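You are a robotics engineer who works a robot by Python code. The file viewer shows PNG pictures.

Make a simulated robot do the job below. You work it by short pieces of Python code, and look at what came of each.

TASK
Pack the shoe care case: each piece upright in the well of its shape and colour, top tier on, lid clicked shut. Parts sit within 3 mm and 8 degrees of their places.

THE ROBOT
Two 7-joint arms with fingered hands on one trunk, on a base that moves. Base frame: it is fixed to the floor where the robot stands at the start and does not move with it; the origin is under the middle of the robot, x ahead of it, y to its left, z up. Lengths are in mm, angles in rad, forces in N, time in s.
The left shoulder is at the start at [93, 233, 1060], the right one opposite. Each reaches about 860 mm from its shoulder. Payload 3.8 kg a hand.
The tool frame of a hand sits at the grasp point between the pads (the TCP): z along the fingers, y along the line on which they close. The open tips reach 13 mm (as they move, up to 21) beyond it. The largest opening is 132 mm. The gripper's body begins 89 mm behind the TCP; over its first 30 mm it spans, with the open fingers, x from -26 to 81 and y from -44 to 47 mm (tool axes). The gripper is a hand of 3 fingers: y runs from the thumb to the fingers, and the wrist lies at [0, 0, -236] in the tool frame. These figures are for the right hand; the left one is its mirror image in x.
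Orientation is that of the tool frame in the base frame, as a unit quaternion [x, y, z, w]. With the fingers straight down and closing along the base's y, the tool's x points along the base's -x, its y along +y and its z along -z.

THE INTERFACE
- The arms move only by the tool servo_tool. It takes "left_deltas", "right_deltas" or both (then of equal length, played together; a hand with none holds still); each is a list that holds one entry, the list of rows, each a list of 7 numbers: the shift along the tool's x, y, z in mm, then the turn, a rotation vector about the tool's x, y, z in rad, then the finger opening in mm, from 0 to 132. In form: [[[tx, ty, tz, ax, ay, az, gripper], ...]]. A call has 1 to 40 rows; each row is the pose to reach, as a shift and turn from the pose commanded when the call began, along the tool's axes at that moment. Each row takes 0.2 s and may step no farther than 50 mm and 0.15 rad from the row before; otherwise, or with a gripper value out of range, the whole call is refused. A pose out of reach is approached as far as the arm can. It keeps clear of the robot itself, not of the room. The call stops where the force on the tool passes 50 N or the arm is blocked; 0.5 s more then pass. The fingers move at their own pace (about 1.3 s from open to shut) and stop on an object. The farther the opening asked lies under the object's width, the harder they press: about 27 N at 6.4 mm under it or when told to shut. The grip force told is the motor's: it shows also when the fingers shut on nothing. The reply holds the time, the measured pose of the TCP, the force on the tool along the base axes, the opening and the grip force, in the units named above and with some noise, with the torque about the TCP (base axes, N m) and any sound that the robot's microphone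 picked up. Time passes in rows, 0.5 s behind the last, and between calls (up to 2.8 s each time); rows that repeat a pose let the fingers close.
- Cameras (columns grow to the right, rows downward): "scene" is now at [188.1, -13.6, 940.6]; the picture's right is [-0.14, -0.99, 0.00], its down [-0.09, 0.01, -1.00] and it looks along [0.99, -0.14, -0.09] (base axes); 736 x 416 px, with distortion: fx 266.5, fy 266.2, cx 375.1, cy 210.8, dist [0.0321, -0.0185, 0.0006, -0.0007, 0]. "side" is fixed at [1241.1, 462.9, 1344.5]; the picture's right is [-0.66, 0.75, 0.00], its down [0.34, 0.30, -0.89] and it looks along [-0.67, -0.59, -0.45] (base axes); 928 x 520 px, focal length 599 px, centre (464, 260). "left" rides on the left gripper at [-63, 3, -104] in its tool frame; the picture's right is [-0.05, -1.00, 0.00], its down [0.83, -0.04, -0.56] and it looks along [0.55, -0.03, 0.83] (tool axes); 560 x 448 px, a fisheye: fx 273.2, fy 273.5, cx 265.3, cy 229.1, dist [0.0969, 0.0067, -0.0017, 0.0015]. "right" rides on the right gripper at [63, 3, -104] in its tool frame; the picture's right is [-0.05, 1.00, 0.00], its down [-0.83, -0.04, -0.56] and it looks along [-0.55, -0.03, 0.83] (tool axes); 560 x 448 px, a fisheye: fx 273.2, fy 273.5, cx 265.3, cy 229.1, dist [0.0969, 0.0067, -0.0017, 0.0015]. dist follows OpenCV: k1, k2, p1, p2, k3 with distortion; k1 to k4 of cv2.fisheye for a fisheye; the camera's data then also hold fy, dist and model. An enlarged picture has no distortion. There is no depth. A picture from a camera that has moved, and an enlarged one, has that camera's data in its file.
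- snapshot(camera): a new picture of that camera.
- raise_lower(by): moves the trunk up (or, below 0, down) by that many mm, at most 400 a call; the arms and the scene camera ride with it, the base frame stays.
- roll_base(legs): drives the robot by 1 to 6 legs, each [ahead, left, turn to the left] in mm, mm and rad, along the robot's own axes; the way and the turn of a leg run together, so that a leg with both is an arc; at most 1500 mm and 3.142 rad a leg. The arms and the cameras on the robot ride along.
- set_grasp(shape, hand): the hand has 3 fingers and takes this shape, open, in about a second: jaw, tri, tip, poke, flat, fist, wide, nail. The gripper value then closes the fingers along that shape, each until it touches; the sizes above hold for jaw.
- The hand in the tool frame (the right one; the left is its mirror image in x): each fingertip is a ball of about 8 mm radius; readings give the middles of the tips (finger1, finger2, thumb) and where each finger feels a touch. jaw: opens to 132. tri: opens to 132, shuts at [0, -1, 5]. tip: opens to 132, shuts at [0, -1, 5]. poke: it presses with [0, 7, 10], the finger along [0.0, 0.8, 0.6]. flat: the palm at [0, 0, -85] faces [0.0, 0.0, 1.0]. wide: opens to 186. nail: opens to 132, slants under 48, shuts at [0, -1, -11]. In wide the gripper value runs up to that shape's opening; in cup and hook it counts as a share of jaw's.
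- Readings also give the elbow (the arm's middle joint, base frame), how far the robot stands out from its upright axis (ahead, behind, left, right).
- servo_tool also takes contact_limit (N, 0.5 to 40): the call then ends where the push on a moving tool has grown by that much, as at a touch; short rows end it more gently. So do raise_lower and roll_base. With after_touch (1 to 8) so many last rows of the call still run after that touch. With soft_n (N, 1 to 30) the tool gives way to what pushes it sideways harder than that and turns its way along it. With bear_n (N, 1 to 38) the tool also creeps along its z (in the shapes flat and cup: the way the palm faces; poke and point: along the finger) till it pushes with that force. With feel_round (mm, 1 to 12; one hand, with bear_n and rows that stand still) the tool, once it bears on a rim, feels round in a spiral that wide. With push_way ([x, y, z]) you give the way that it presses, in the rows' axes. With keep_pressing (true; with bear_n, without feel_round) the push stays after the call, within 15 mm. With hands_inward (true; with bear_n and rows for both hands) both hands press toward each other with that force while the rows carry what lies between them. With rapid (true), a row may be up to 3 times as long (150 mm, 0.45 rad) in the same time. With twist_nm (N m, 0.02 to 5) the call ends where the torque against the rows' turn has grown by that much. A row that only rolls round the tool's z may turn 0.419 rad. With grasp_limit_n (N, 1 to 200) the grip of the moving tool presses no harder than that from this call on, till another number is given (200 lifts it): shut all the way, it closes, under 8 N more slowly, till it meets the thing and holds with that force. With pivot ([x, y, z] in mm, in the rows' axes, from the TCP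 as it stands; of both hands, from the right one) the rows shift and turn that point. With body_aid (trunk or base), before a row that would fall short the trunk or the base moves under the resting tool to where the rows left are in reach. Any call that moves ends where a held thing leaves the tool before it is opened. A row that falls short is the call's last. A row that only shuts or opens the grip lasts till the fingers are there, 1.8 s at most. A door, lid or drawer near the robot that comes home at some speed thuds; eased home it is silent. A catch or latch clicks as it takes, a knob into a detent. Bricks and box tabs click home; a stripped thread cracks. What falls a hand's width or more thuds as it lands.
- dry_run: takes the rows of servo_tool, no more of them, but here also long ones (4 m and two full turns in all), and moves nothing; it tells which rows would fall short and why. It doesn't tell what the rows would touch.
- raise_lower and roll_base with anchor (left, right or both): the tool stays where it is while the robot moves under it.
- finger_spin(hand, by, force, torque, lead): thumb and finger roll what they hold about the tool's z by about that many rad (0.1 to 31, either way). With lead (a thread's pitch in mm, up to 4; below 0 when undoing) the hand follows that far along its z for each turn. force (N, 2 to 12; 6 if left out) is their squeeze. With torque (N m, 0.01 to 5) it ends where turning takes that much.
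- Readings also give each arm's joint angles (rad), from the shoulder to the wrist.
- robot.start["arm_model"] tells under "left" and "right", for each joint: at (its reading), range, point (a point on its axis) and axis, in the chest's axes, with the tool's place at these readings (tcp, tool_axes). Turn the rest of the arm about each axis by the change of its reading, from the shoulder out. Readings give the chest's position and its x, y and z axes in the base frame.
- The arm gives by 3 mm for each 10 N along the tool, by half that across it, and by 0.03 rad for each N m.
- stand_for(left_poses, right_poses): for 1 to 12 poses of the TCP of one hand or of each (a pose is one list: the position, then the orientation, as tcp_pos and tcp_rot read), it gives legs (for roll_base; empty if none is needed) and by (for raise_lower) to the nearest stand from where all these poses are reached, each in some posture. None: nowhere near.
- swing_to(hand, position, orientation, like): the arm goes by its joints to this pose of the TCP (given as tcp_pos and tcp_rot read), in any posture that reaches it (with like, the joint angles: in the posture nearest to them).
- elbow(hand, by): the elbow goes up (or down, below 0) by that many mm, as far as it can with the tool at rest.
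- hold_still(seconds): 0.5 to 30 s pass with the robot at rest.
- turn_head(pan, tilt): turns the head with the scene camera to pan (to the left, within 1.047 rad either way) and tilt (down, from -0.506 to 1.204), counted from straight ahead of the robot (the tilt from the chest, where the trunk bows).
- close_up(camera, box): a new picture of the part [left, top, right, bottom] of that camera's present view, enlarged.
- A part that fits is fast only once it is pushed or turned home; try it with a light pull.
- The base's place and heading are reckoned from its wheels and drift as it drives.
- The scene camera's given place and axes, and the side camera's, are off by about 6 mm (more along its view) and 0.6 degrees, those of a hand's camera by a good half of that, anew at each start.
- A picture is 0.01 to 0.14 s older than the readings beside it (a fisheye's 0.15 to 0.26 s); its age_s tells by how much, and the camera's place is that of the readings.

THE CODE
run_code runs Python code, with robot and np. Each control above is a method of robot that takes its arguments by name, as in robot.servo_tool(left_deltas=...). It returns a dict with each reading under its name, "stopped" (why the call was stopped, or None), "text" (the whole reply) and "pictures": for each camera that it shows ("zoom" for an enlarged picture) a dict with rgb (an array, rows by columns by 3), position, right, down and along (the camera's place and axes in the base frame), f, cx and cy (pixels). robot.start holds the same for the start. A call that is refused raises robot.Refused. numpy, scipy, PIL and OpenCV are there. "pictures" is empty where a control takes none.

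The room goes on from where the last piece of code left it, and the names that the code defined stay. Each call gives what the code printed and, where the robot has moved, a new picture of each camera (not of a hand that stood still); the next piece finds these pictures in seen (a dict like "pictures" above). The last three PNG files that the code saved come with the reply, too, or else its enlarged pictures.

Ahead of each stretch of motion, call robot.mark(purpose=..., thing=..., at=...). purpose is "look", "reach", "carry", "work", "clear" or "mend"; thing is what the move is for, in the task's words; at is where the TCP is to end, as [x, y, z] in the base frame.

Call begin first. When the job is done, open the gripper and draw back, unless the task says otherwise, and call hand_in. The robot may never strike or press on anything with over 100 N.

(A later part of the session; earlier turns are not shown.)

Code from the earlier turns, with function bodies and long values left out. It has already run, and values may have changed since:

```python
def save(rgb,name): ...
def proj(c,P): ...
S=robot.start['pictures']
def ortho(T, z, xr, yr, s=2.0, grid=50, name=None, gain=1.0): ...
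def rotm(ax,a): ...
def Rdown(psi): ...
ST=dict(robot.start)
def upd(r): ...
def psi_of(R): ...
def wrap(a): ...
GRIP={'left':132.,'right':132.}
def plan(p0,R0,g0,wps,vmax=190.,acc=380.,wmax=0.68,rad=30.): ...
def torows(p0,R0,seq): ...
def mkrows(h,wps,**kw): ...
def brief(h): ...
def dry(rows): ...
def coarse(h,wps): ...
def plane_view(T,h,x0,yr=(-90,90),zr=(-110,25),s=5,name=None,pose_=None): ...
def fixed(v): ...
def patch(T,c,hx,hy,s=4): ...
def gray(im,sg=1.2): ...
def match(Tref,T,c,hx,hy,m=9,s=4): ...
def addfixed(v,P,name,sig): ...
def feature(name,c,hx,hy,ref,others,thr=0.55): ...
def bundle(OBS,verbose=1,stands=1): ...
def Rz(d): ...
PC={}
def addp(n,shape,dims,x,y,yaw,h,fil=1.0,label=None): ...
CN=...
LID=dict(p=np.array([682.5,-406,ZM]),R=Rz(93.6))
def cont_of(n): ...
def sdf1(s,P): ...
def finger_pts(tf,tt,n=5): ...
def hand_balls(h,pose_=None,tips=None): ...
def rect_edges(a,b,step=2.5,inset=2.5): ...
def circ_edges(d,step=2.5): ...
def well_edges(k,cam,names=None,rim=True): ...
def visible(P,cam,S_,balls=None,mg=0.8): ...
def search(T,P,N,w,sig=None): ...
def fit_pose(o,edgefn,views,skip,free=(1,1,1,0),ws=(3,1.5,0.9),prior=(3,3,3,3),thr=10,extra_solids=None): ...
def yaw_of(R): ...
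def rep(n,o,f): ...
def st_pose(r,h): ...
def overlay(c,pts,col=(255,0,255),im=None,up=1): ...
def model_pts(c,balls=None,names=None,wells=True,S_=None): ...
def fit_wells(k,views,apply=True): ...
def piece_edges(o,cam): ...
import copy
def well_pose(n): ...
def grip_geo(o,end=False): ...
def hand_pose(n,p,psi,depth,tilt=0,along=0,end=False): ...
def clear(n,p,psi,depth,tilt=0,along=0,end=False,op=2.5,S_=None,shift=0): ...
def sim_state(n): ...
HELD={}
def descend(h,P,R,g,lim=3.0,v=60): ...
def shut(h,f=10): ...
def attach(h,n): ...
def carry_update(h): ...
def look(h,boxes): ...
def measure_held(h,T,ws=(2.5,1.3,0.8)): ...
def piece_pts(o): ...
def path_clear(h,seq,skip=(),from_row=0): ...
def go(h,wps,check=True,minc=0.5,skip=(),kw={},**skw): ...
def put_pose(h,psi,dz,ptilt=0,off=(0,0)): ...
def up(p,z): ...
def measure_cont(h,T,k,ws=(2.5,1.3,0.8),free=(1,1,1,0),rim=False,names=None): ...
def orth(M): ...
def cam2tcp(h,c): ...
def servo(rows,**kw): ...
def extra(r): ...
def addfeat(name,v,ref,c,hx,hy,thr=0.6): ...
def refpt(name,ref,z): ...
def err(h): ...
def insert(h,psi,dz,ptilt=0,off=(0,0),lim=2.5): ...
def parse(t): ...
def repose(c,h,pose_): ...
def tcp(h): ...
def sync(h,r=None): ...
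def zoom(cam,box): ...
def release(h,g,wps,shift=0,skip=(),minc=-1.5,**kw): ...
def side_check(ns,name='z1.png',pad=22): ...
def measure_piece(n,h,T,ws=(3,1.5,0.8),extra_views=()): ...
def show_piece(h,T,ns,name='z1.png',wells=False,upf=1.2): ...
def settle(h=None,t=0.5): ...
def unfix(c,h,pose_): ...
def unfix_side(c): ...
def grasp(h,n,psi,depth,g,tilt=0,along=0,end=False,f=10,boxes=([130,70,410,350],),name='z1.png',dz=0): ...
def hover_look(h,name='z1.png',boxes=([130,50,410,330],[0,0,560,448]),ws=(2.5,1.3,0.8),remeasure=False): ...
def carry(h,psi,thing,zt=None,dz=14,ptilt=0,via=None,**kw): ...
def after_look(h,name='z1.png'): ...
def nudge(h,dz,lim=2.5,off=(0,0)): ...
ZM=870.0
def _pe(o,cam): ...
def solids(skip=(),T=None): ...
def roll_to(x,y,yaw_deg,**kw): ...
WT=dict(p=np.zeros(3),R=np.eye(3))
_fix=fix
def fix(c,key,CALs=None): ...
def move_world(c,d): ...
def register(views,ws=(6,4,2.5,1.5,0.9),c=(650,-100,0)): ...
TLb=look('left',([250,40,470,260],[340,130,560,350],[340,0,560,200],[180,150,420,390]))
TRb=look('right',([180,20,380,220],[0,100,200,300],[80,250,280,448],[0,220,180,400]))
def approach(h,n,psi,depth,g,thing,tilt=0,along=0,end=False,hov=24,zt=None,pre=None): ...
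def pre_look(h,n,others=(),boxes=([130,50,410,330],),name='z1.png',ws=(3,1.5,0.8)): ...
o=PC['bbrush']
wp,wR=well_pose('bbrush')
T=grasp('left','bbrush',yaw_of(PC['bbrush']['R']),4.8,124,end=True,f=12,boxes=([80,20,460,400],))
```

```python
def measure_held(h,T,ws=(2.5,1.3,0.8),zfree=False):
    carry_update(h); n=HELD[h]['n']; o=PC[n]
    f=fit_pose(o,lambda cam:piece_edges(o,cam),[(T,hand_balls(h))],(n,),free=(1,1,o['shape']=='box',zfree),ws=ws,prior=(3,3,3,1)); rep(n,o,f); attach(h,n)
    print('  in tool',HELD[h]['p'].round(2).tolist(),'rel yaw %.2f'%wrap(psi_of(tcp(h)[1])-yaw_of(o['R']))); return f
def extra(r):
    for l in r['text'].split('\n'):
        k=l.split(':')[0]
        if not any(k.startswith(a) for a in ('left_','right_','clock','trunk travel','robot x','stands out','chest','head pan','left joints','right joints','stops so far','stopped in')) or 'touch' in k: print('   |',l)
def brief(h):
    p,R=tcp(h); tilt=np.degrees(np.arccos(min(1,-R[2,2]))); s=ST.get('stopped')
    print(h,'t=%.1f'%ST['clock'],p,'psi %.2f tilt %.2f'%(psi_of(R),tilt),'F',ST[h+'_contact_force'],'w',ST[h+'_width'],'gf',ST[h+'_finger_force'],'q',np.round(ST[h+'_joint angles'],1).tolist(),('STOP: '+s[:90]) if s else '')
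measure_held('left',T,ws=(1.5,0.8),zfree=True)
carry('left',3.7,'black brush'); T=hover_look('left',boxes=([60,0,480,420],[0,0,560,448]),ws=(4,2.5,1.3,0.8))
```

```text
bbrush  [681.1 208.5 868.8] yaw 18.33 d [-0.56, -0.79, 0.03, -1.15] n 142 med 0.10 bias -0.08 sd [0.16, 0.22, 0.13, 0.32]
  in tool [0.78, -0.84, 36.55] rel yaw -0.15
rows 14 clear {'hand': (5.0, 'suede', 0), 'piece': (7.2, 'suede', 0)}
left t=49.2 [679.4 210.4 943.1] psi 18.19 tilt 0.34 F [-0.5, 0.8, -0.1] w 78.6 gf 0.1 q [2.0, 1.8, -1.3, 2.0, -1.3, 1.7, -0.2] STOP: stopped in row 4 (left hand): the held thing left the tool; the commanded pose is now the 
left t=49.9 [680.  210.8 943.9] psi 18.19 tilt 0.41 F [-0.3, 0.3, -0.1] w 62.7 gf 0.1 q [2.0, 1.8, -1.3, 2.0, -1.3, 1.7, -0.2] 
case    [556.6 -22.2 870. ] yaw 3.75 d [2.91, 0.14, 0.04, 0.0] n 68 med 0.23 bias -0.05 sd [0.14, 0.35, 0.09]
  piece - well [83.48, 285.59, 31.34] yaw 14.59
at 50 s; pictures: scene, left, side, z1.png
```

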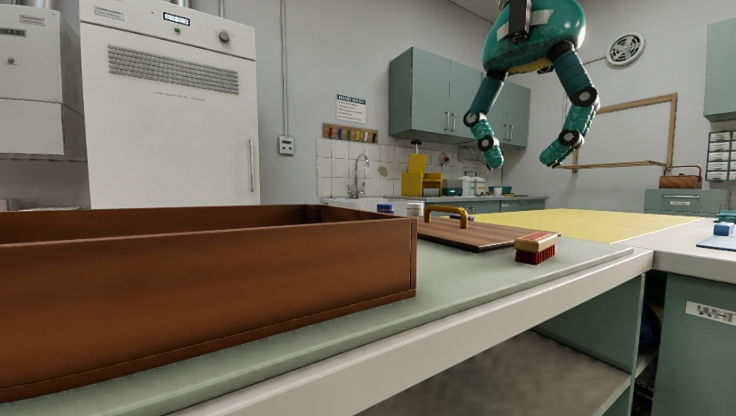

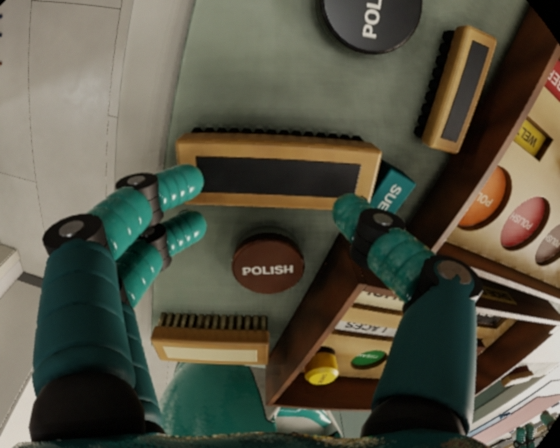

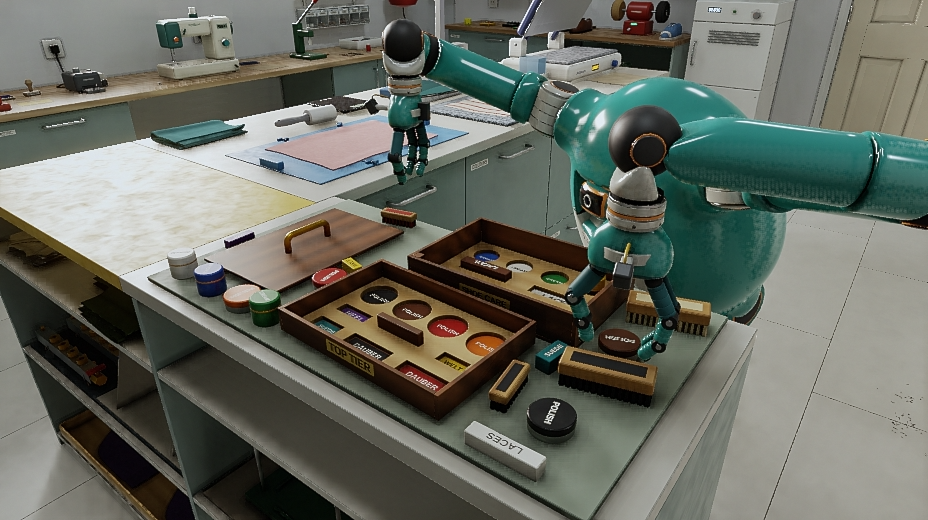

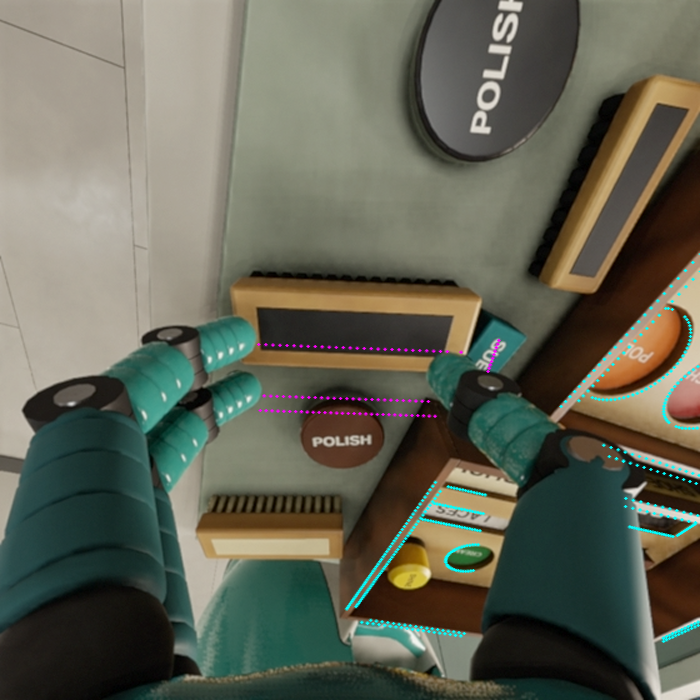

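```python
HELD.pop('left'); o=PC['bbrush']; o['p']=np.array([682.5,203,ZM]); o['R']=Rz(18.3)
measure_piece('bbrush','left',T,ws=(5,3,1.5,0.8)); measure_piece('suede','left',T,ws=(3,1.5,0.8))
def clear_put(n,psi,depth,tilt=0,ptilt=0,dz=0,along=0,end=False,op=2.5,shift=0,off=(0,0)):
    o=PC[n]; wp,wR=well_pose(n); p=wp+wR@[off[0],off[1],dz]; tf,tt,dl=grip_geo(o,end); P,R=hand_pose(n,p,psi,depth,tilt,along,end); k=1/np.cos(np.radians(tilt))
    Q=rotm(Rdown(psi)[:,0],np.radians(ptilt)); P=p+Q@(P-p); R=Q@R
    F,lab=finger_pts(tf*k+op-1,tt*k+op-1); W=P+shift*R[:,1]+F[:,:3]@R.T; res={}
    for s in solids((n,)):
        d=sdf1(s,W)-F[:,3]
        for side in 'ft':
            m=np.array([l[0]==side for l in lab]); key=side+('Z' if ('insert' in s[4] or s[4]=='mat') else ''); v=d[m].min()
            if key not in res or v<res[key][0]: res[key]=(round(float(v),1),s[4])
    return res
for tl,pt in((0,0),(0,6),(0,8),(3,6),(4,7),(0,10)): print(tl,pt,clear_put('bbrush',93.7,8.5,tl,pt,dz=19*np.sin(np.radians(pt)),op=3.5,shift=1))
P,R=hand_pose('bbrush',o['p'],108.3,8.5,3)
robot.mark(purpose="mend",thing="black brush",at=P.tolist())
go('left',[(up(P,942),R,52),(up(P,930),None,None)])
T=pre_look('left','bbrush',['suede'],boxes=([110,40,430,360],))
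```

```text
bbrush  [682.8 202.7 870. ] yaw 18.40 d [0.27, -0.29, 0.1, 0.0] n 96 med 0.16 bias 0.05 sd [0.09, 0.15, 0.18]
suede   [685.1 127.7 870. ] yaw 87.09 d [-0.82, -0.91, 1.6, 0.0] n 23 med 0.11 bias 0.03 sd [0.18, 0.41, 1.31]
0 0 {'f': (5.6, 'blace'), 't': (-7.0, 'casewall'), 'fZ': (13.0, 'caseinsert'), 'tZ': (13.0, 'caseinsert')}
0 6 {'f': (2.3, 'blace'), 't': (0.6, 'casewall'), 'fZ': (11.6, 'caseinsert'), 'tZ': (17.9, 'caseinsert')}
0 8 {'f': (1.3, 'blace'), 't': (2.8, 'casewall'), 'fZ': (11.1, 'caseinsert'), 'tZ': (19.4, 'caseinsert')}
3 6 {'f': (0.7, 'blace'), 't': (2.2, 'casewall'), 'fZ': (10.0, 'caseinsert'), 'tZ': (19.4, 'caseinsert')}
4 7 {'f': (-0.3, 'blace'), 't': (3.9, 'casewall'), 'fZ': (9.2, 'caseinsert'), 'tZ': (20.7, 'caseinsert')}
0 10 {'f': (0.2, 'blace'), 't': (4.9, 'casewall'), 'fZ': (10.5, 'caseinsert'), 'tZ': (20.9, 'caseinsert')}
rows 15 clear {'hand': (14.7, 'bbrush', 14)}
left t=53.9 [682.4 202.6 929.1] psi 108.40 tilt 3.17 F [-0.9, -0.6, -0.7] w 50.6 gf 0.1 q [2.0, 1.8, -1.3, 2.0, -1.3, 1.6, 1.4] 
left t=54.4 [682.3 202.4 929.4] psi 108.33 tilt 3.26 F [-0.3, -0.3, -0.4] w 50.6 gf 0.1 q [2.0, 1.8, -1.3, 2.0, -1.3, 1.6, 1.4] 
bbrush  [683.4 204.6 870. ] yaw 18.25 d [0.61, 1.85, -0.15, 0.0] n 208 med 0.18 bias 0.02 sd [0.06, 0.09, 0.11]
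at 54 s; pictures: scene, left, side, z1.png
```

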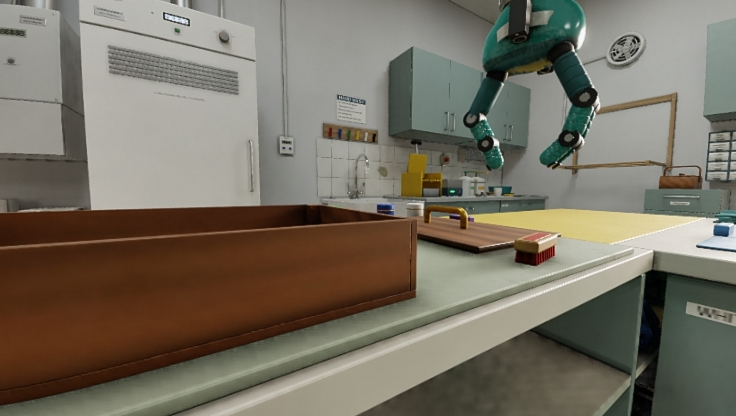

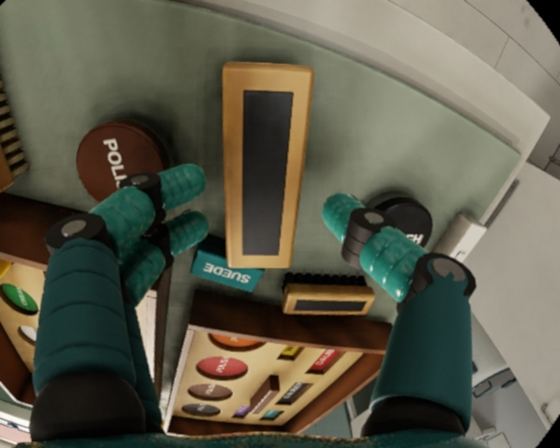

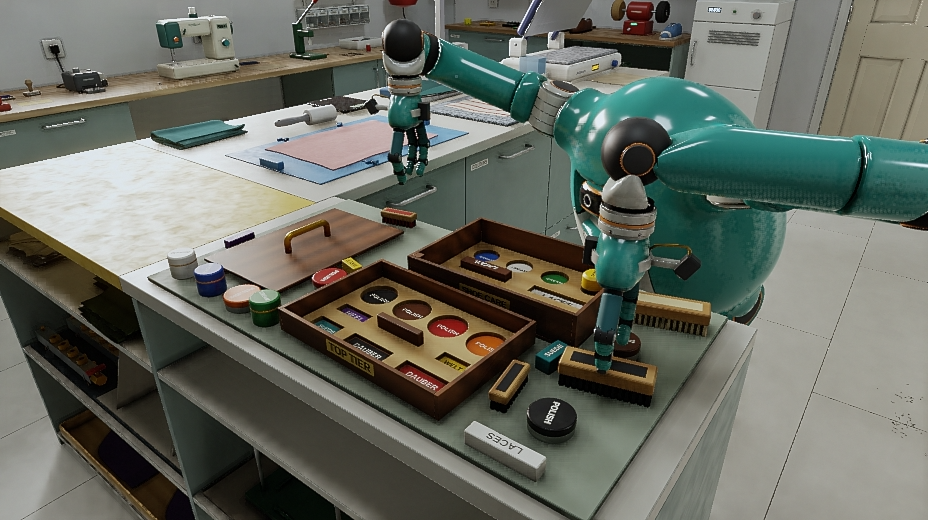

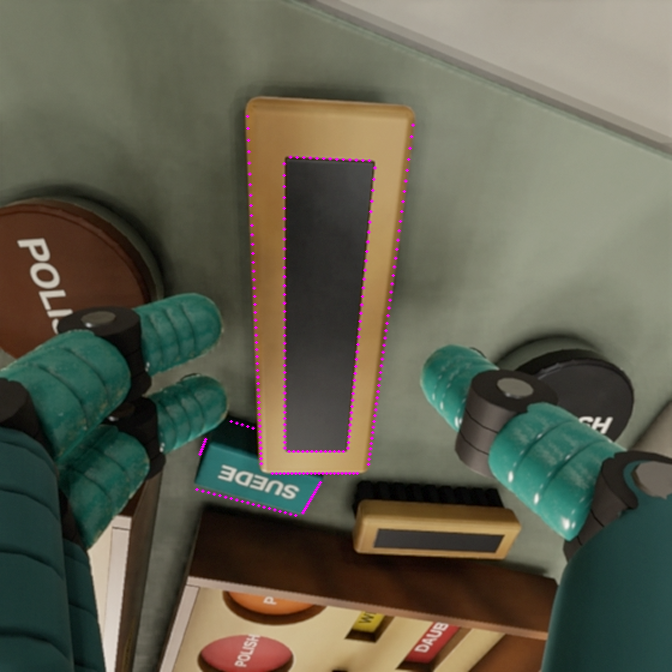

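```python
def grasp(h,n,psi,depth,g,tilt=0,along=0,end=False,f=10,boxes=([130,70,410,350],),name='z1.png',dz=0,zfree=False):
    o=PC[n]; P,R=hand_pose(n,o['p'],psi,depth,tilt,along,end); w=o['dims'][1 if end else 0]
    print('target',P,clear(n,o['p'],psi,depth,tilt,along,end,op=(g-w)/2))
    r=descend(h,P+[0,0,dz],R,g)
    if r['stopped']: return False
    servo({h:[[0,0,0,0,0,0,0.]]*3},grasp_limit_n=f); print('   tips',ST[h+'_fingertips']); attach(h,n)
    T=look(h,boxes); measure_held(h,T,zfree=zfree); show_piece(h,T,[n],name,upf=1.0); return T
T=grasp('left','bbrush',yaw_of(PC['bbrush']['R'])+90,9,50,tilt=2,f=12,boxes=([110,30,430,350],),zfree=True)
```

```text
target [682.8 204.4 901.8] {'f': (10.4, 'brpol'), 't': (38.1, 'blpol'), 'fZ': (17.4, 'mat'), 'tZ': (19.8, 'mat')}
left t=56.1 [682.1 202.8 901.3] psi 108.24 tilt 1.87 F [-0.4, -0.3, -0.1] w 49.2 gf 0.1 q [2.0, 1.8, -1.3, 2.0, -1.3, 1.5, 1.4] 
left t=57.4 [682.1 203.  901.2] psi 108.24 tilt 1.87 F [-0.5, -0.3, -0.8] w 35.3 gf 11.8 q [2.0, 1.8, -1.3, 2.0, -1.3, 1.5, 1.4] 
   | left_touch: [[-12.0, 21.3, 5.1], [11.8, 20.6, 4.7], [0.1, -19.3, 4.8]]
   tips [[-12.5, 25.7, 4.9], [12.6, 25.4, 4.8], [-0.1, -26.2, 3.8]]
bbrush  [682.6 203.1 870.1] yaw 18.03 d [-0.82, -1.44, -0.22, 0.14] n 204 med 0.20 bias -0.09 sd [0.07, 0.14, 0.1, 0.18]
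  in tool [-0.09, 0.53, 31.06] rel yaw 90.21
at 57 s; pictures: scene, left, side, z1.png
```

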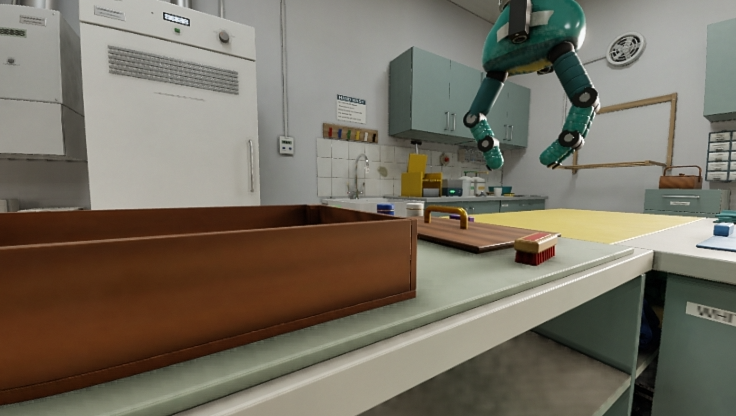

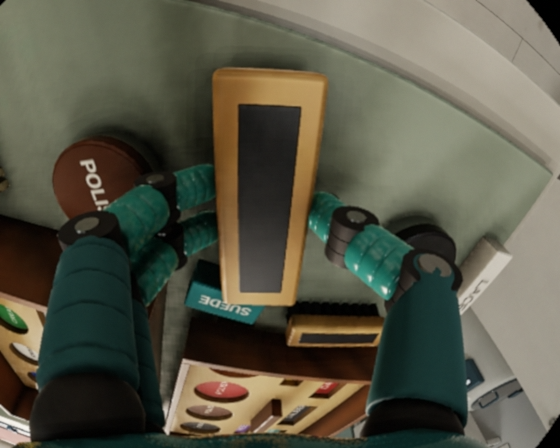

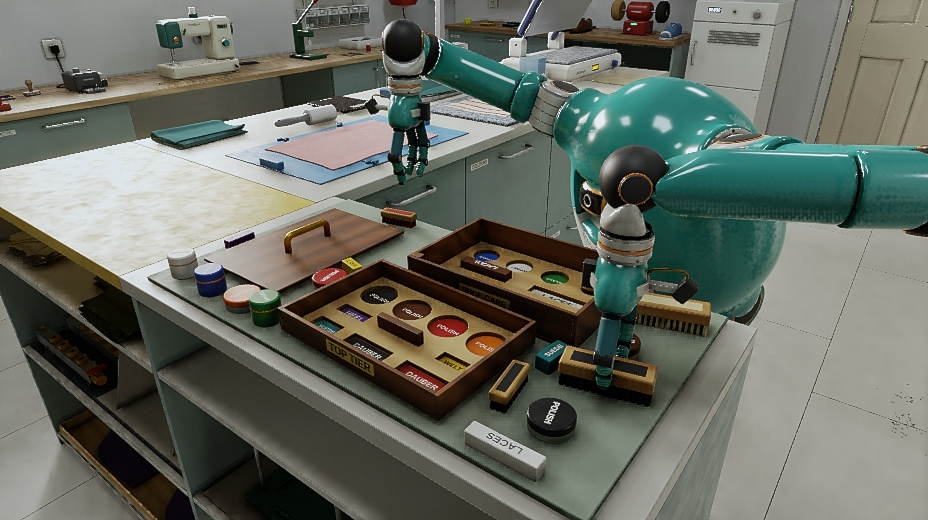

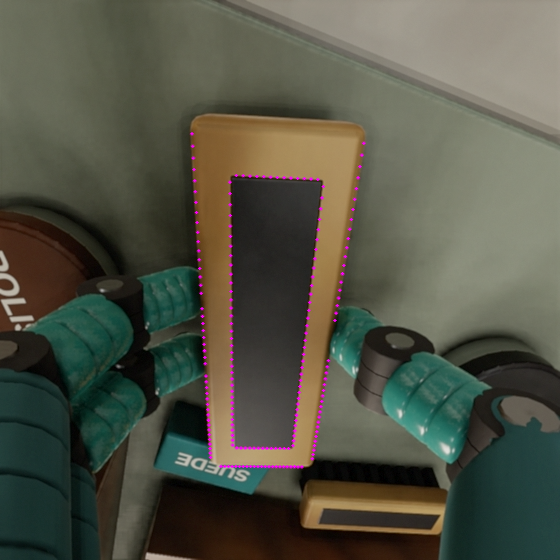

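```python
r=carry('left',93.7,'black brush',dz=16,ptilt=6.5)
if not r['stopped']: T=hover_look('left',boxes=([80,0,460,380],[0,0,560,448]),ws=(4,2.5,1.3,0.8))
```

```text
rows 13 clear {'hand': (5.9, 'casewall', 12), 'piece': (3.0, 'suede', 0)}
left t=60.4 [612.3 -80.4 922.5] psi 93.90 tilt 8.03 F [-0.5, -1.4, -1.1] w 34.9 gf 11.8 q [2.2, 1.0, -1.3, 1.9, -1.4, 1.6, 1.8] 
   | left_touch: [[-11.0, 21.6, 4.0], [12.3, 20.8, 5.9], [-0.9, -19.6, 4.2]]
left t=60.9 [612.2 -80.4 922.7] psi 93.90 tilt 8.03 F [0.4, 0.3, -0.4] w 34.9 gf 12.4 q [2.2, 1.0, -1.3, 1.9, -1.4, 1.6, 1.8] 
case    [555.2 -22.8 870. ] yaw 3.87 d [-1.35, -0.6, 0.12, 0.0] n 179 med 0.15 bias 0.03 sd [0.08, 0.07, 0.06]
  piece - well [2.21, 0.76, 15.87] yaw -0.17
at 61 s; pictures: scene, left, side, z1.png
```

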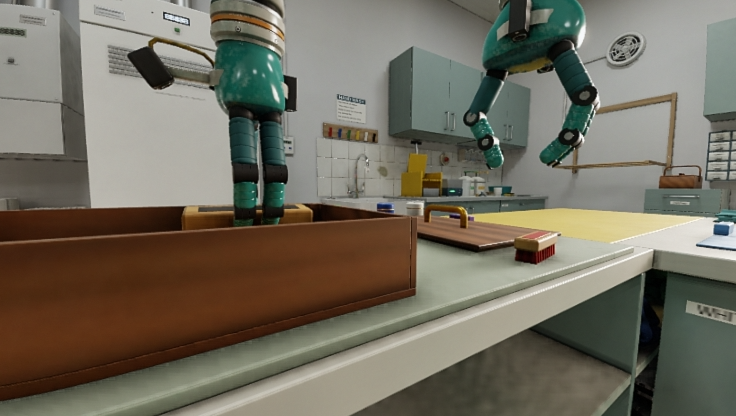

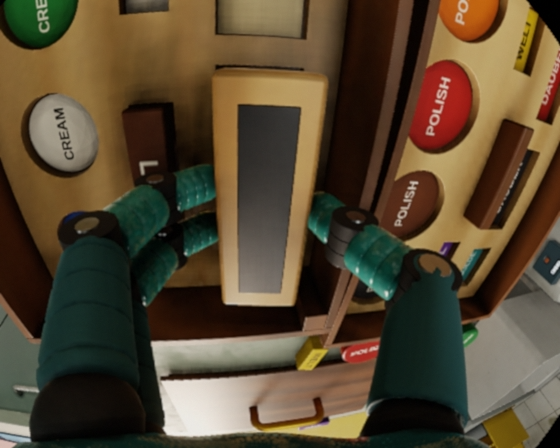

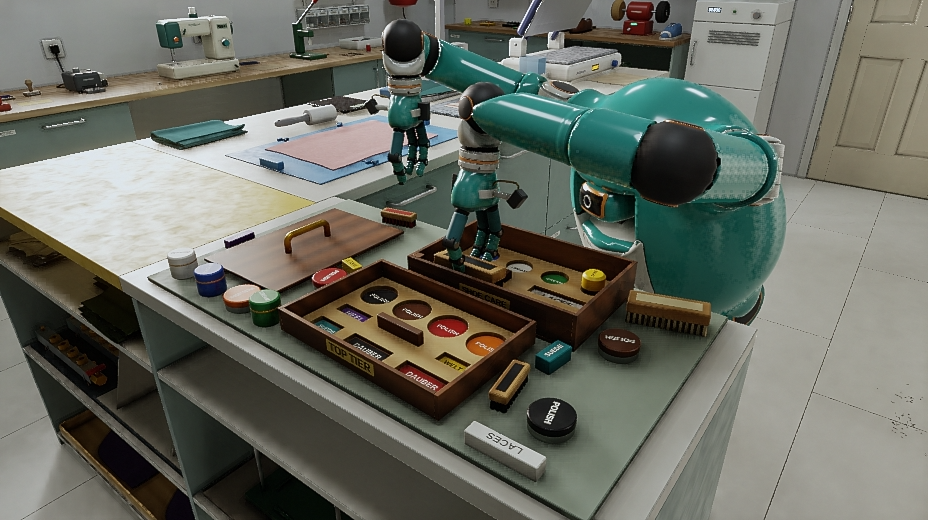

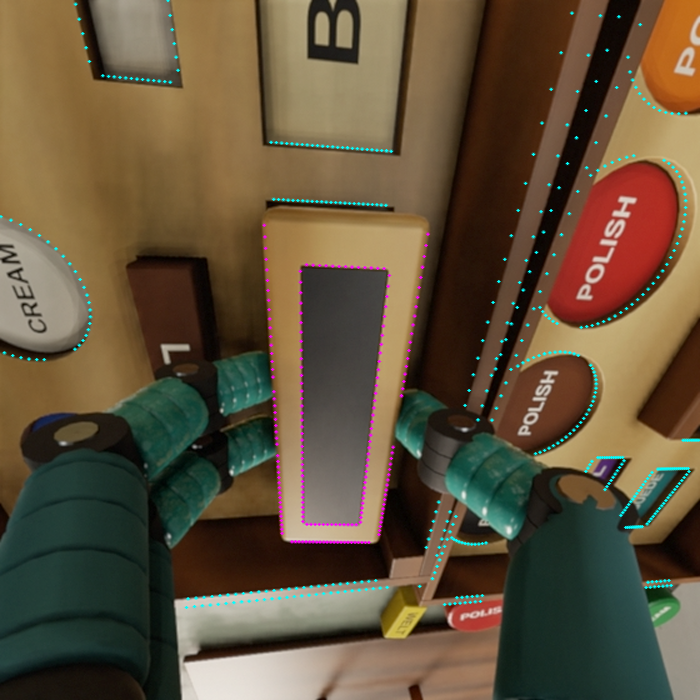

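```python
def insert(h,psi,dz,ptilt=0,off=(0,0),lim=2.5,z1=11.5):
    e=err(h); P1,R=put_pose(h,psi,min(e[2],max(z1,e[2]-3)),ptilt,off); P2,_=put_pose(h,psi,dz,ptilt,off); p0,R0=tcp(h)
    n=int(np.ceil((P1[2]-P2[2])/3.0)); seq=[(P1,R,GRIP[h])]+[(P1+(P2-P1)*k/n,R,GRIP[h]) for k in range(1,n+1)]
    r=servo({h:torows(p0,R0,seq)},contact_limit=lim); err(h); return r
def after_look(h,name='z1.png',box=[130,50,410,330]):
    T=look(h,(box,[0,0,560,448])); n=HELD[h]['n']; k=cont_of(n); carry_update(h)
    f=measure_cont(h,T,k,ws=(2,1.2,0.8)); err(h); show_piece(h,T,[n],name,True,1.0)
r=insert('left',93.9,1.0,ptilt=6.5); after_look('left',box=[110,20,450,360])
```

```text
piece - well [2.21, 0.76, 15.87] yaw -0.17
left t=62.4 [608.8 -79.9 909.5] psi 94.01 tilt 8.36 F [-0.1, 0.1, 0.6] w 35.3 gf 12.1 q [2.2, 1.0, -1.3, 1.9, -1.5, 1.6, 1.9] 
   | left_touch: [[-12.4, 21.4, 4.9], [12.7, 20.7, 4.5], [0.2, -18.5, 4.2]]
  piece - well [-0.98, 1.31, 2.69] yaw -0.07
case    [554.5 -22.3 870. ] yaw 3.49 d [-0.71, 0.57, -0.37, 0.0] n 198 med 0.16 bias 0.04 sd [0.07, 0.07, 0.06]
  piece - well [0.08, 1.04, 2.69] yaw 0.30
at 62 s; pictures: scene, left, side, z1.png
```

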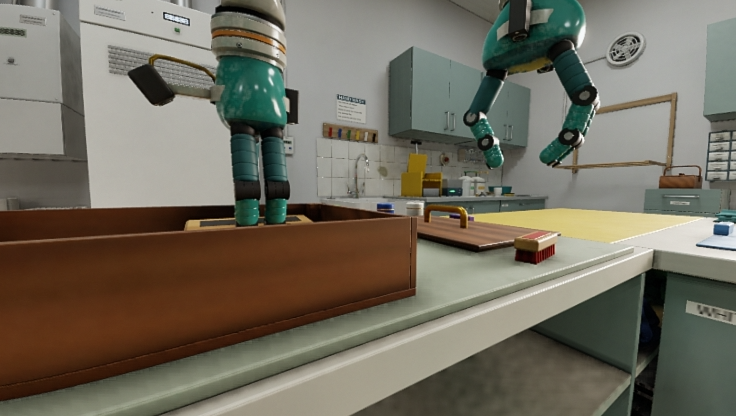

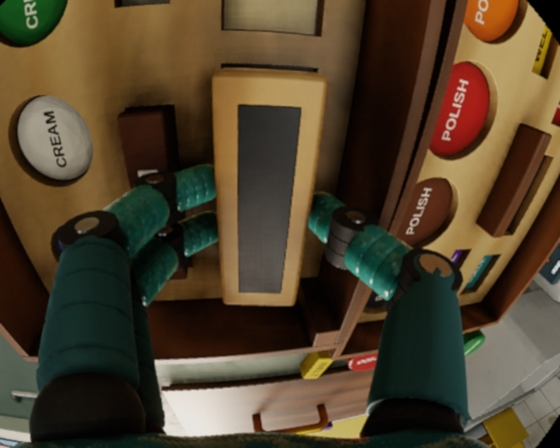

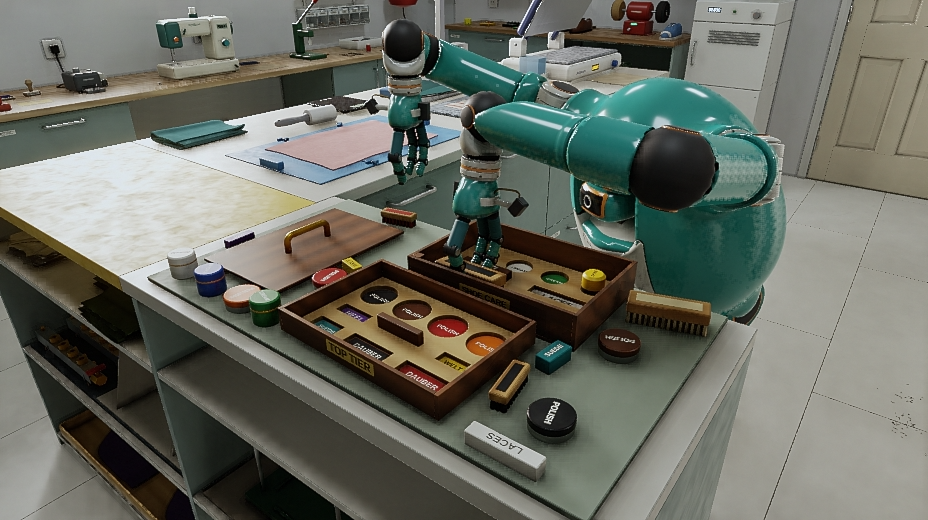

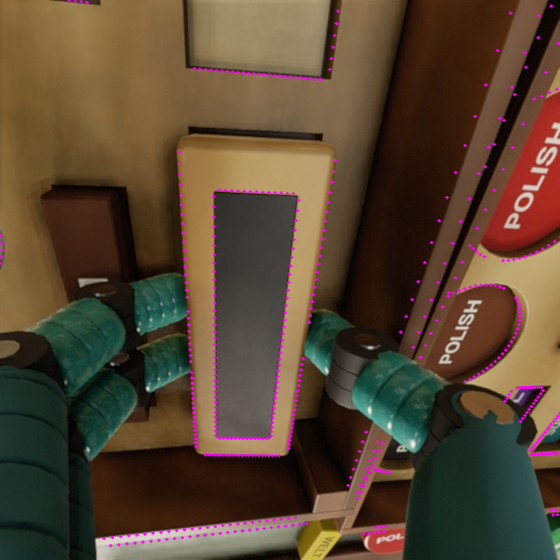

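```python
def scan(n,depth,psis=range(0,360,15),op_pick=5,op_put=3.5,tilt=0,ptilt=0,dz=0.5):
    wy=yaw_of(well_pose(n)[1]); a=[];b=[]
    for psi in psis:
        c=clear(n,PC[n]['p'],psi,depth,tilt,op=op_pick); a.append('%d:%.0f/%.0f'%(psi,c['f'][0],c['t'][0]))
        c=clear_put(n,psi+wy,depth,tilt,ptilt,dz=dz,op=op_put); b.append('%d:%.0f/%.0f'%(psi,c['f'][0],c['t'][0]))
    print(n,'pick',' '.join(a)); print(n,'put ',' '.join(b))
class assume:
    def __init__(s,*ns): s.ns=ns
    def __enter__(s):
        s.old={n:(PC[n]['p'],PC[n]['R']) for n in s.ns}
        for n in s.ns: PC[n]['p'],PC[n]['R']=well_pose(n)
    def __exit__(s,*a):
        for n in s.ns: PC[n]['p'],PC[n]['R']=s.old[n]
scan('blpol',6,range(225,346,5))
with assume('blpol'): scan('brpol',6,list(range(45,136,15))+list(range(165,361,15)))
with assume('blpol','brpol'):
    scan('orange',6,range(200,300,10))
    with assume('orange'): scan('red',6,range(180,360,10))
save(np.zeros((8,8,3)),'z1.png')
```

```text
blpol pick 225:4/80 230:8/79 235:8/77 240:7/74 245:6/72 250:6/69 255:5/65 260:5/62 265:5/58 270:5/55 275:6/52 280:5/49 285:5/45 290:5/42 295:5/38 300:6/34 305:7/31 310:8/27 315:9/24 320:11/21 325:14/18 330:18/16 335:22/13 340:26/11 345:29/9
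blpol put  225:-10/5 230:-11/2 235:-10/0 240:-6/-2 245:-3/-3 250:1/-5 255:5/-6 260:9/-6 265:14/-7 270:18/-7 275:22/-7 280:25/-6 285:28/-6 290:29/-5 295:27/-3 300:25/-2 305:24/0 310:24/2 315:25/-0 320:27/-2 325:25/-5 330:24/-7 335:24/-8 340:25/-8 345:27/-9
brpol pick 45:38/-1 60:28/11 75:21/24 90:17/34 105:16/44 120:4/55 135:-7/66 165:-11/79 180:-10/81 195:-12/76 210:-10/64 225:-10/53 240:-1/42 255:10/34 270:20/28 285:32/25 300:43/14 315:54/3 330:64/-4 345:74/-9 360:75/-12
brpol put  45:-10/15 60:-11/17 75:-12/8 90:-10/6 105:-12/7 120:-11/11 135:-10/18 165:-8/36 180:-6/35 195:-8/24 210:-6/14 225:2/5 240:4/-2 255:-3/-6 270:-3/-7 285:-3/-6 300:-2/-2 315:2/5 330:10/5 345:22/-2 360:23/-5
orange pick 200:-7/-2 210:-4/5 220:3/13 230:12/6 240:22/0 250:29/-2 260:36/-2 270:36/-2 280:29/-2 290:22/-2
orange put  200:25/-8 210:24/-7 220:27/-2 230:24/2 240:25/-2 250:29/-5 260:25/-7 270:18/-7 280:9/-7 290:1/-5
red pick 180:-1/-6 190:-1/-6 200:-1/-4 210:-1/-1 220:-0/3 230:2/9 240:6/10 250:10/3 260:16/-3 270:22/-4 280:20/-2 290:11/1 300:3/5 310:-4/10 320:-9/7 330:-11/3 340:-10/0 350:-11/-1
red put  180:-6/-5 190:-7/-4 200:-8/-0 210:-6/5 220:-1/8 230:0/2 240:-2/-2 250:-3/-5 260:-3/-7 270:-3/-7 280:-3/-7 290:-3/-5 300:4/-2 310:6/2 320:-1/8 330:-6/5 340:-8/-0 350:-7/-4
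at 62 s; pictures: z1.png
```

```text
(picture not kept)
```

```python
def release(h,g,wps,shift=0,skip=(),minc=-1.5,nxt=None,thing=None,**kw):
    n=HELD.pop(h)['n']; PC[n]['placed']=True; PC[n]['p'],PC[n]['R']=well_pose(n)
    p0,R0=tcp(h); p1=p0+shift*R0[:,1]; seq=[(p1,R0,g)]+plan(p1,R0,g,wps,**kw); GRIP[h]=g
    c=path_clear(h,seq,tuple(skip)+(n,)); print('rows',len(seq),'clear',c)
    if c['hand'][0]<minc: HELD[h]=None; raise Exception('too close')
    return servo({h:torows(p0,R0,seq)})
def release_to(h,g,thing_done,n,psi,depth,g2,thing,shift=0,zt=968,tilt=0,along=0,end=False,hov=24,via=None):
    """let go and rise (clear), then on to the hover over the next piece (reach), as one flowing path in two calls only if needed"""
    p0,R0=tcp(h); o=PC[n]; P,R=hand_pose(n,o['p'],psi,depth,tilt,along,end)
    robot.mark(purpose="clear",thing=thing_done,at=up(p0,zt).tolist())
    m=HELD.pop(h)['n']; PC[m]['placed']=True; PC[m]['p'],PC[m]['R']=well_pose(m)
    servo({h:[[0,shift,0,0,0,0,float(g)]]})
    p1,R1=tcp(h); robot.mark(purpose="reach",thing=thing,at=P.tolist())
    return go(h,[(up(p1,zt),None,None)]+(via or [])+[(up(P,zt),R,g2),(up(P,o['p'][2]+o['h']+hov),None,None)],skip=(m,),minc=-2.5)
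release_to('left',45,'black brush','blpol',-48,6,66,'black polish',shift=1)
T=pre_look('left','blpol',['wlace','bdaub'])
```

```text
left t=63.0 [607.6 -80.9 908.1] psi 94.01 tilt 8.36 F [0.8, -0.5, 0.1] w 39.1 gf 0.2 q [2.2, 1.0, -1.3, 1.9, -1.5, 1.6, 1.9] 
   | left_touch: [-, -, [-0.3, -20.1, 4.4]]
rows 24 clear {'hand': (1.1, 'blace', 0)}
left t=68.4 [783.9 193.  915.9] psi -47.65 tilt 0.23 F [-0.4, -0.2, 0.0] w 65.0 gf 0.1 q [1.9, 1.5, -1.2, 1.5, -1.4, 1.7, -1.6] 
left t=68.9 [783.9 193.1 916.1] psi -47.65 tilt 0.34 F [-0.6, -0.5, 0.6] w 65.0 gf 0.0 q [1.9, 1.5, -1.2, 1.5, -1.4, 1.7, -1.6] 
blpol   [784.5 193.5 870. ] yaw -0.24 d [-0.39, 1.0, 0.0, 0.0] n 49 med 0.28 bias -0.06 sd [0.15, 0.14]
at 69 s; pictures: scene, left, side, z1.png
```

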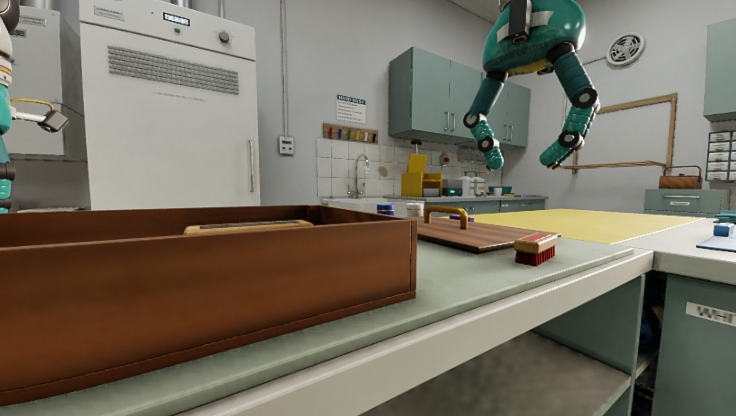

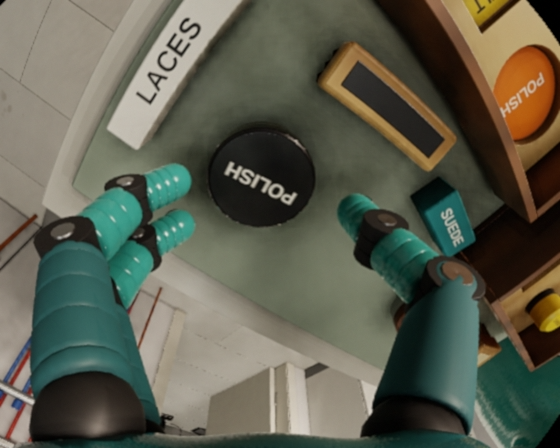

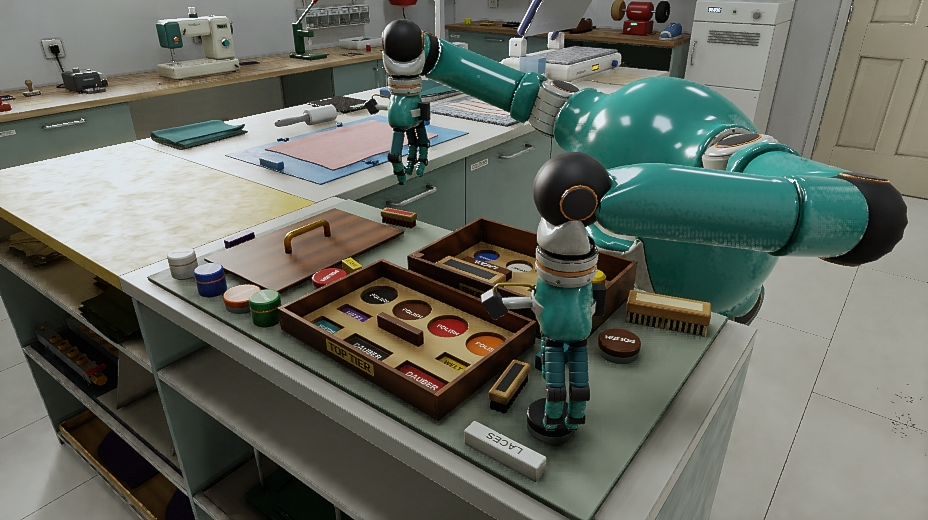

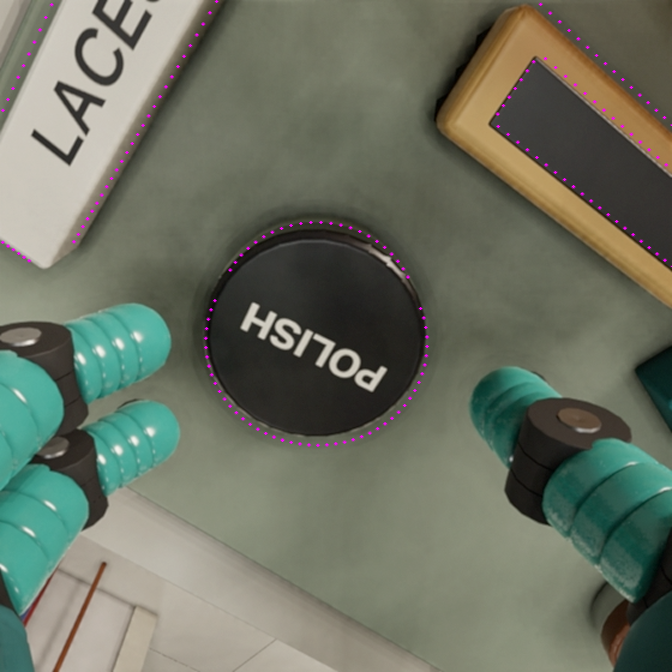

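```python
o=PC['blpol']; T=look('left',([190,105,340,255],)); x,y=np.round(o['p'][:2])
a=ortho(T,892,(x-36,x+36),(y-36,y+36),8,grid=10,gain=2.0)
u,v=proj(fix(S['side'],'side'),o['p']+[0,0,12]); c=fix(zoom('side',[u-55,v-31,u+55,v+31]),'side')
b=(255*(np.asarray(c['rgb'])[:,170:-170]/255.)**0.6).astype(np.uint8); b=np.vstack([b,np.zeros((a.shape[0]-b.shape[0],b.shape[1],3),np.uint8)])
save(np.hstack([a,b]),'z1.png'); print(T[0]['position'],x,y)
```

```text
[ 824.5  149.8 1017.6] 785.0 194.0
at 69 s; pictures: z1.png
```

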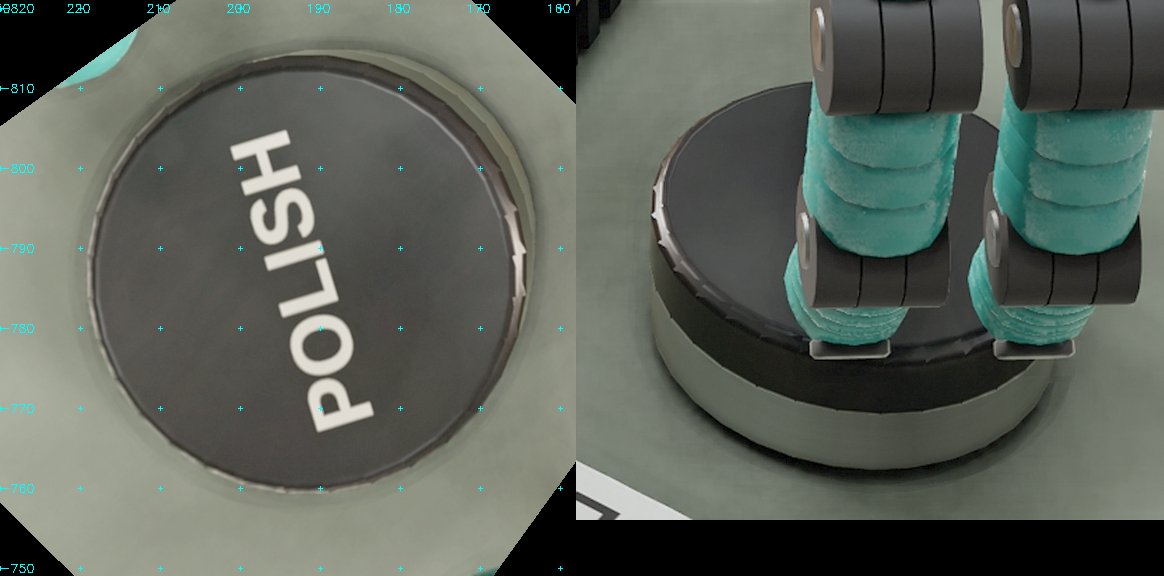

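```python
_pe2=piece_edges
def piece_edges(o,cam):
    E=_pe2(o,cam)
    if o.get('nobot'):
        low=E[:,2]<o['h']/2; E[low,2]=o['h']-o['fil']; r=np.hypot(E[low,0],E[low,1])[:,None]; E[low,:2]*=o['dims'][0]/2/r
    return E
for n in('brpol','blpol','red','orange'): PC[n].update(topd=52,nobot=True,fil=1.8,dims=[55.4,55.4])
o['p'][:2]=(786.1,192.1); measure_piece('blpol','left',T,ws=(1,0.7))
T=grasp('left','blpol',-48,6.3,66,boxes=([170,100,370,300],))
```

```text
blpol   [786.2 192.  870. ] yaw -0.24 d [0.1, -0.09, 0.0, 0.0] n 177 med 0.17 bias -0.01 sd [0.07, 0.07]
target [785.7 191.6 890.7] {'f': (7.1, 'wlace'), 't': (25.2, 'bdaub'), 'fZ': (7.5, 'mat'), 'tZ': (7.5, 'mat')}
left t=70.4 [786.1 191.  892.3] psi -48.16 tilt 0.36 F [-0.3, -0.2, 1.0] w 65.0 gf 0.0 q [1.8, 1.5, -1.2, 1.5, -1.4, 1.7, -1.6] 
left t=71.9 [786.  190.9 892.2] psi -48.16 tilt 0.26 F [0.5, 0.0, 0.0] w 49.1 gf 10.1 q [1.8, 1.5, -1.2, 1.5, -1.4, 1.6, -1.6] 
   | left_touch: [[-9.1, 27.6, 4.9], [10.0, 26.9, 6.0], [0.7, -26.7, 3.8]]
   tips [[-12.3, 31.9, 5.2], [12.0, 32.6, 4.7], [-0.2, -33.1, 3.8]]
blpol   [785.1 191.7 870. ] yaw -0.24 d [-1.05, -0.34, 0.0, 0.0] n 142 med 0.19 bias 0.07 sd [0.08, 0.09]
  in tool [1.21, -0.06, 22.2] rel yaw -47.91
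at 72 s; pictures: scene, left, side, z1.png
```

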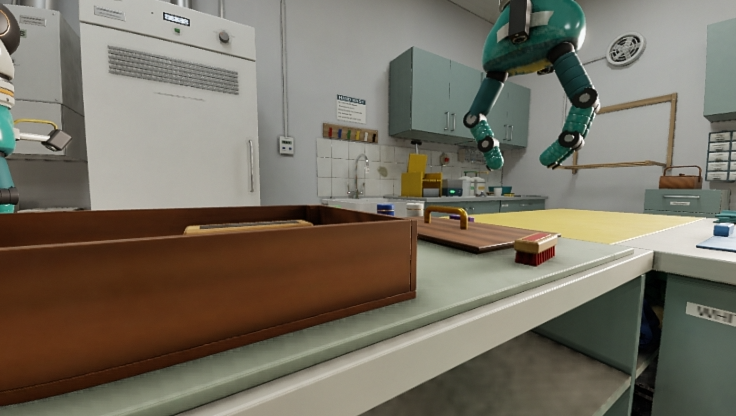

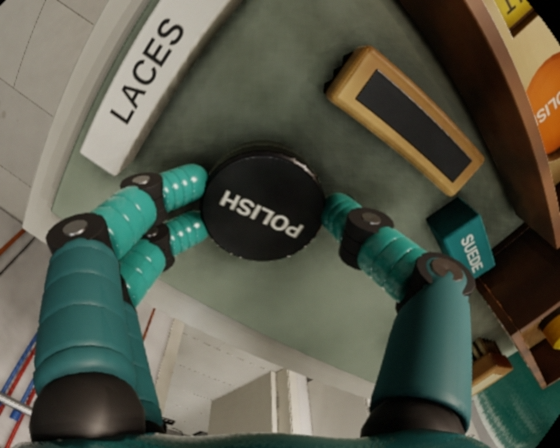

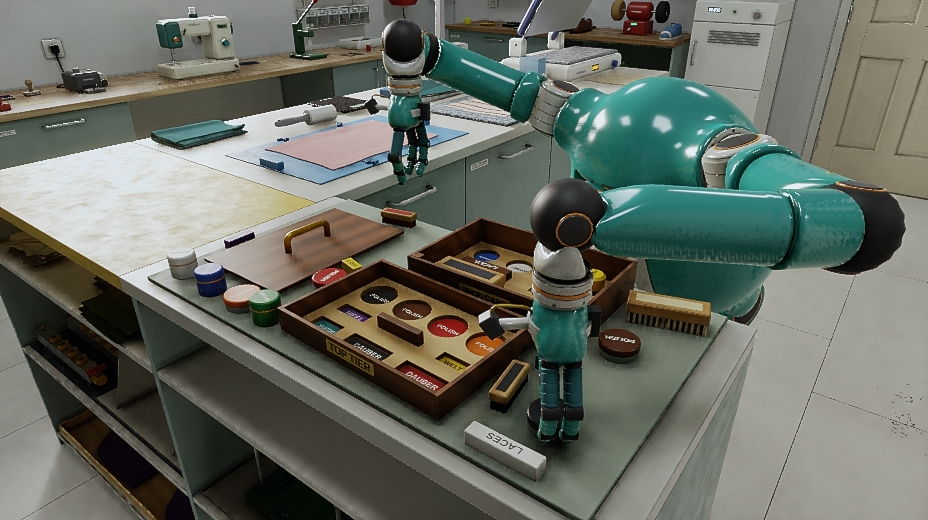

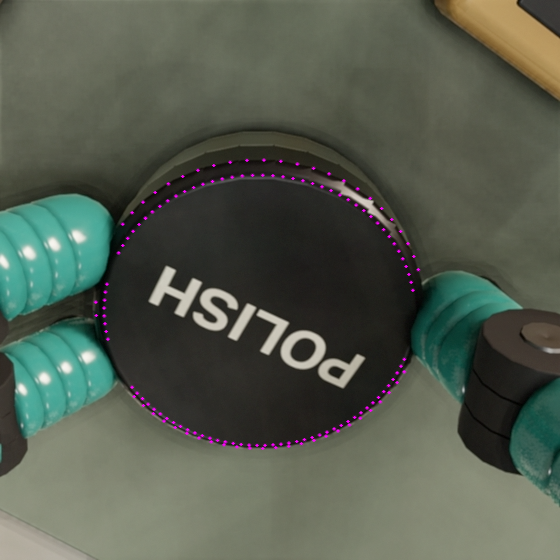

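```python
def measure_cont(h,T,k,ws=(2.5,1.3,0.8),free=(1,1,1,1),rim=False,names=None):
    CN[k]['p'][2]=ZM
    if ws[0]>2: fit_pose(CN[k],lambda cam:well_edges(k,cam,names,rim)[0],[(T,hand_balls(h))],(),free=(1,1,1,0),ws=ws[:-2],prior=(3,3,0.5,1)); ws=ws[-2:]
    f=fit_pose(CN[k],lambda cam:well_edges(k,cam,names,rim)[0],[(T,hand_balls(h))],(),free=free,ws=(ws[0],)+tuple(ws),prior=(3,3,0.3,0.7)); rep(k,CN[k],f)
    for n in CN[k]['wells']:
        if PC[n].get('placed'): PC[n]['p'],PC[n]['R']=well_pose(n)
    return f
r=carry('left',-48.5,'black polish',zt=955)
if not r['stopped']: T=hover_look('left',boxes=([90,20,450,380],[0,0,560,448]),ws=(4,2.5,1.3,0.8))
```

```text
rows 15 clear {'hand': (6.8, 'tierwall', 14), 'piece': (11.2, 'tierwall', 13)}
left t=75.3 [ 723.  -167.8  910.7] psi -48.67 tilt 0.23 F [0.1, 0.0, -0.4] w 49.1 gf 10.0 q [2.2, 0.6, -1.2, 1.0, -1.5, 1.7, -1.2] 
   | left_touch: [[-9.9, 27.0, 5.0], [9.4, 27.1, 4.9], [0.9, -26.9, 3.9]]
left t=75.8 [ 723.  -167.8  910.8] psi -48.67 tilt 0.36 F [0.7, 0.1, -0.1] w 49.1 gf 10.6 q [2.2, 0.6, -1.2, 1.0, -1.5, 1.7, -1.2] 
tier    [769.9 -58.3 868.3] yaw 1.59 d [0.84, 0.5, -0.19, -1.73] n 229 med 0.11 bias -0.09 sd [0.1, 0.11, 0.04, 0.15]
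  piece - well [-0.81, -2.3, 14.32] yaw -2.34
at 76 s; pictures: scene, left, side, z1.png
```

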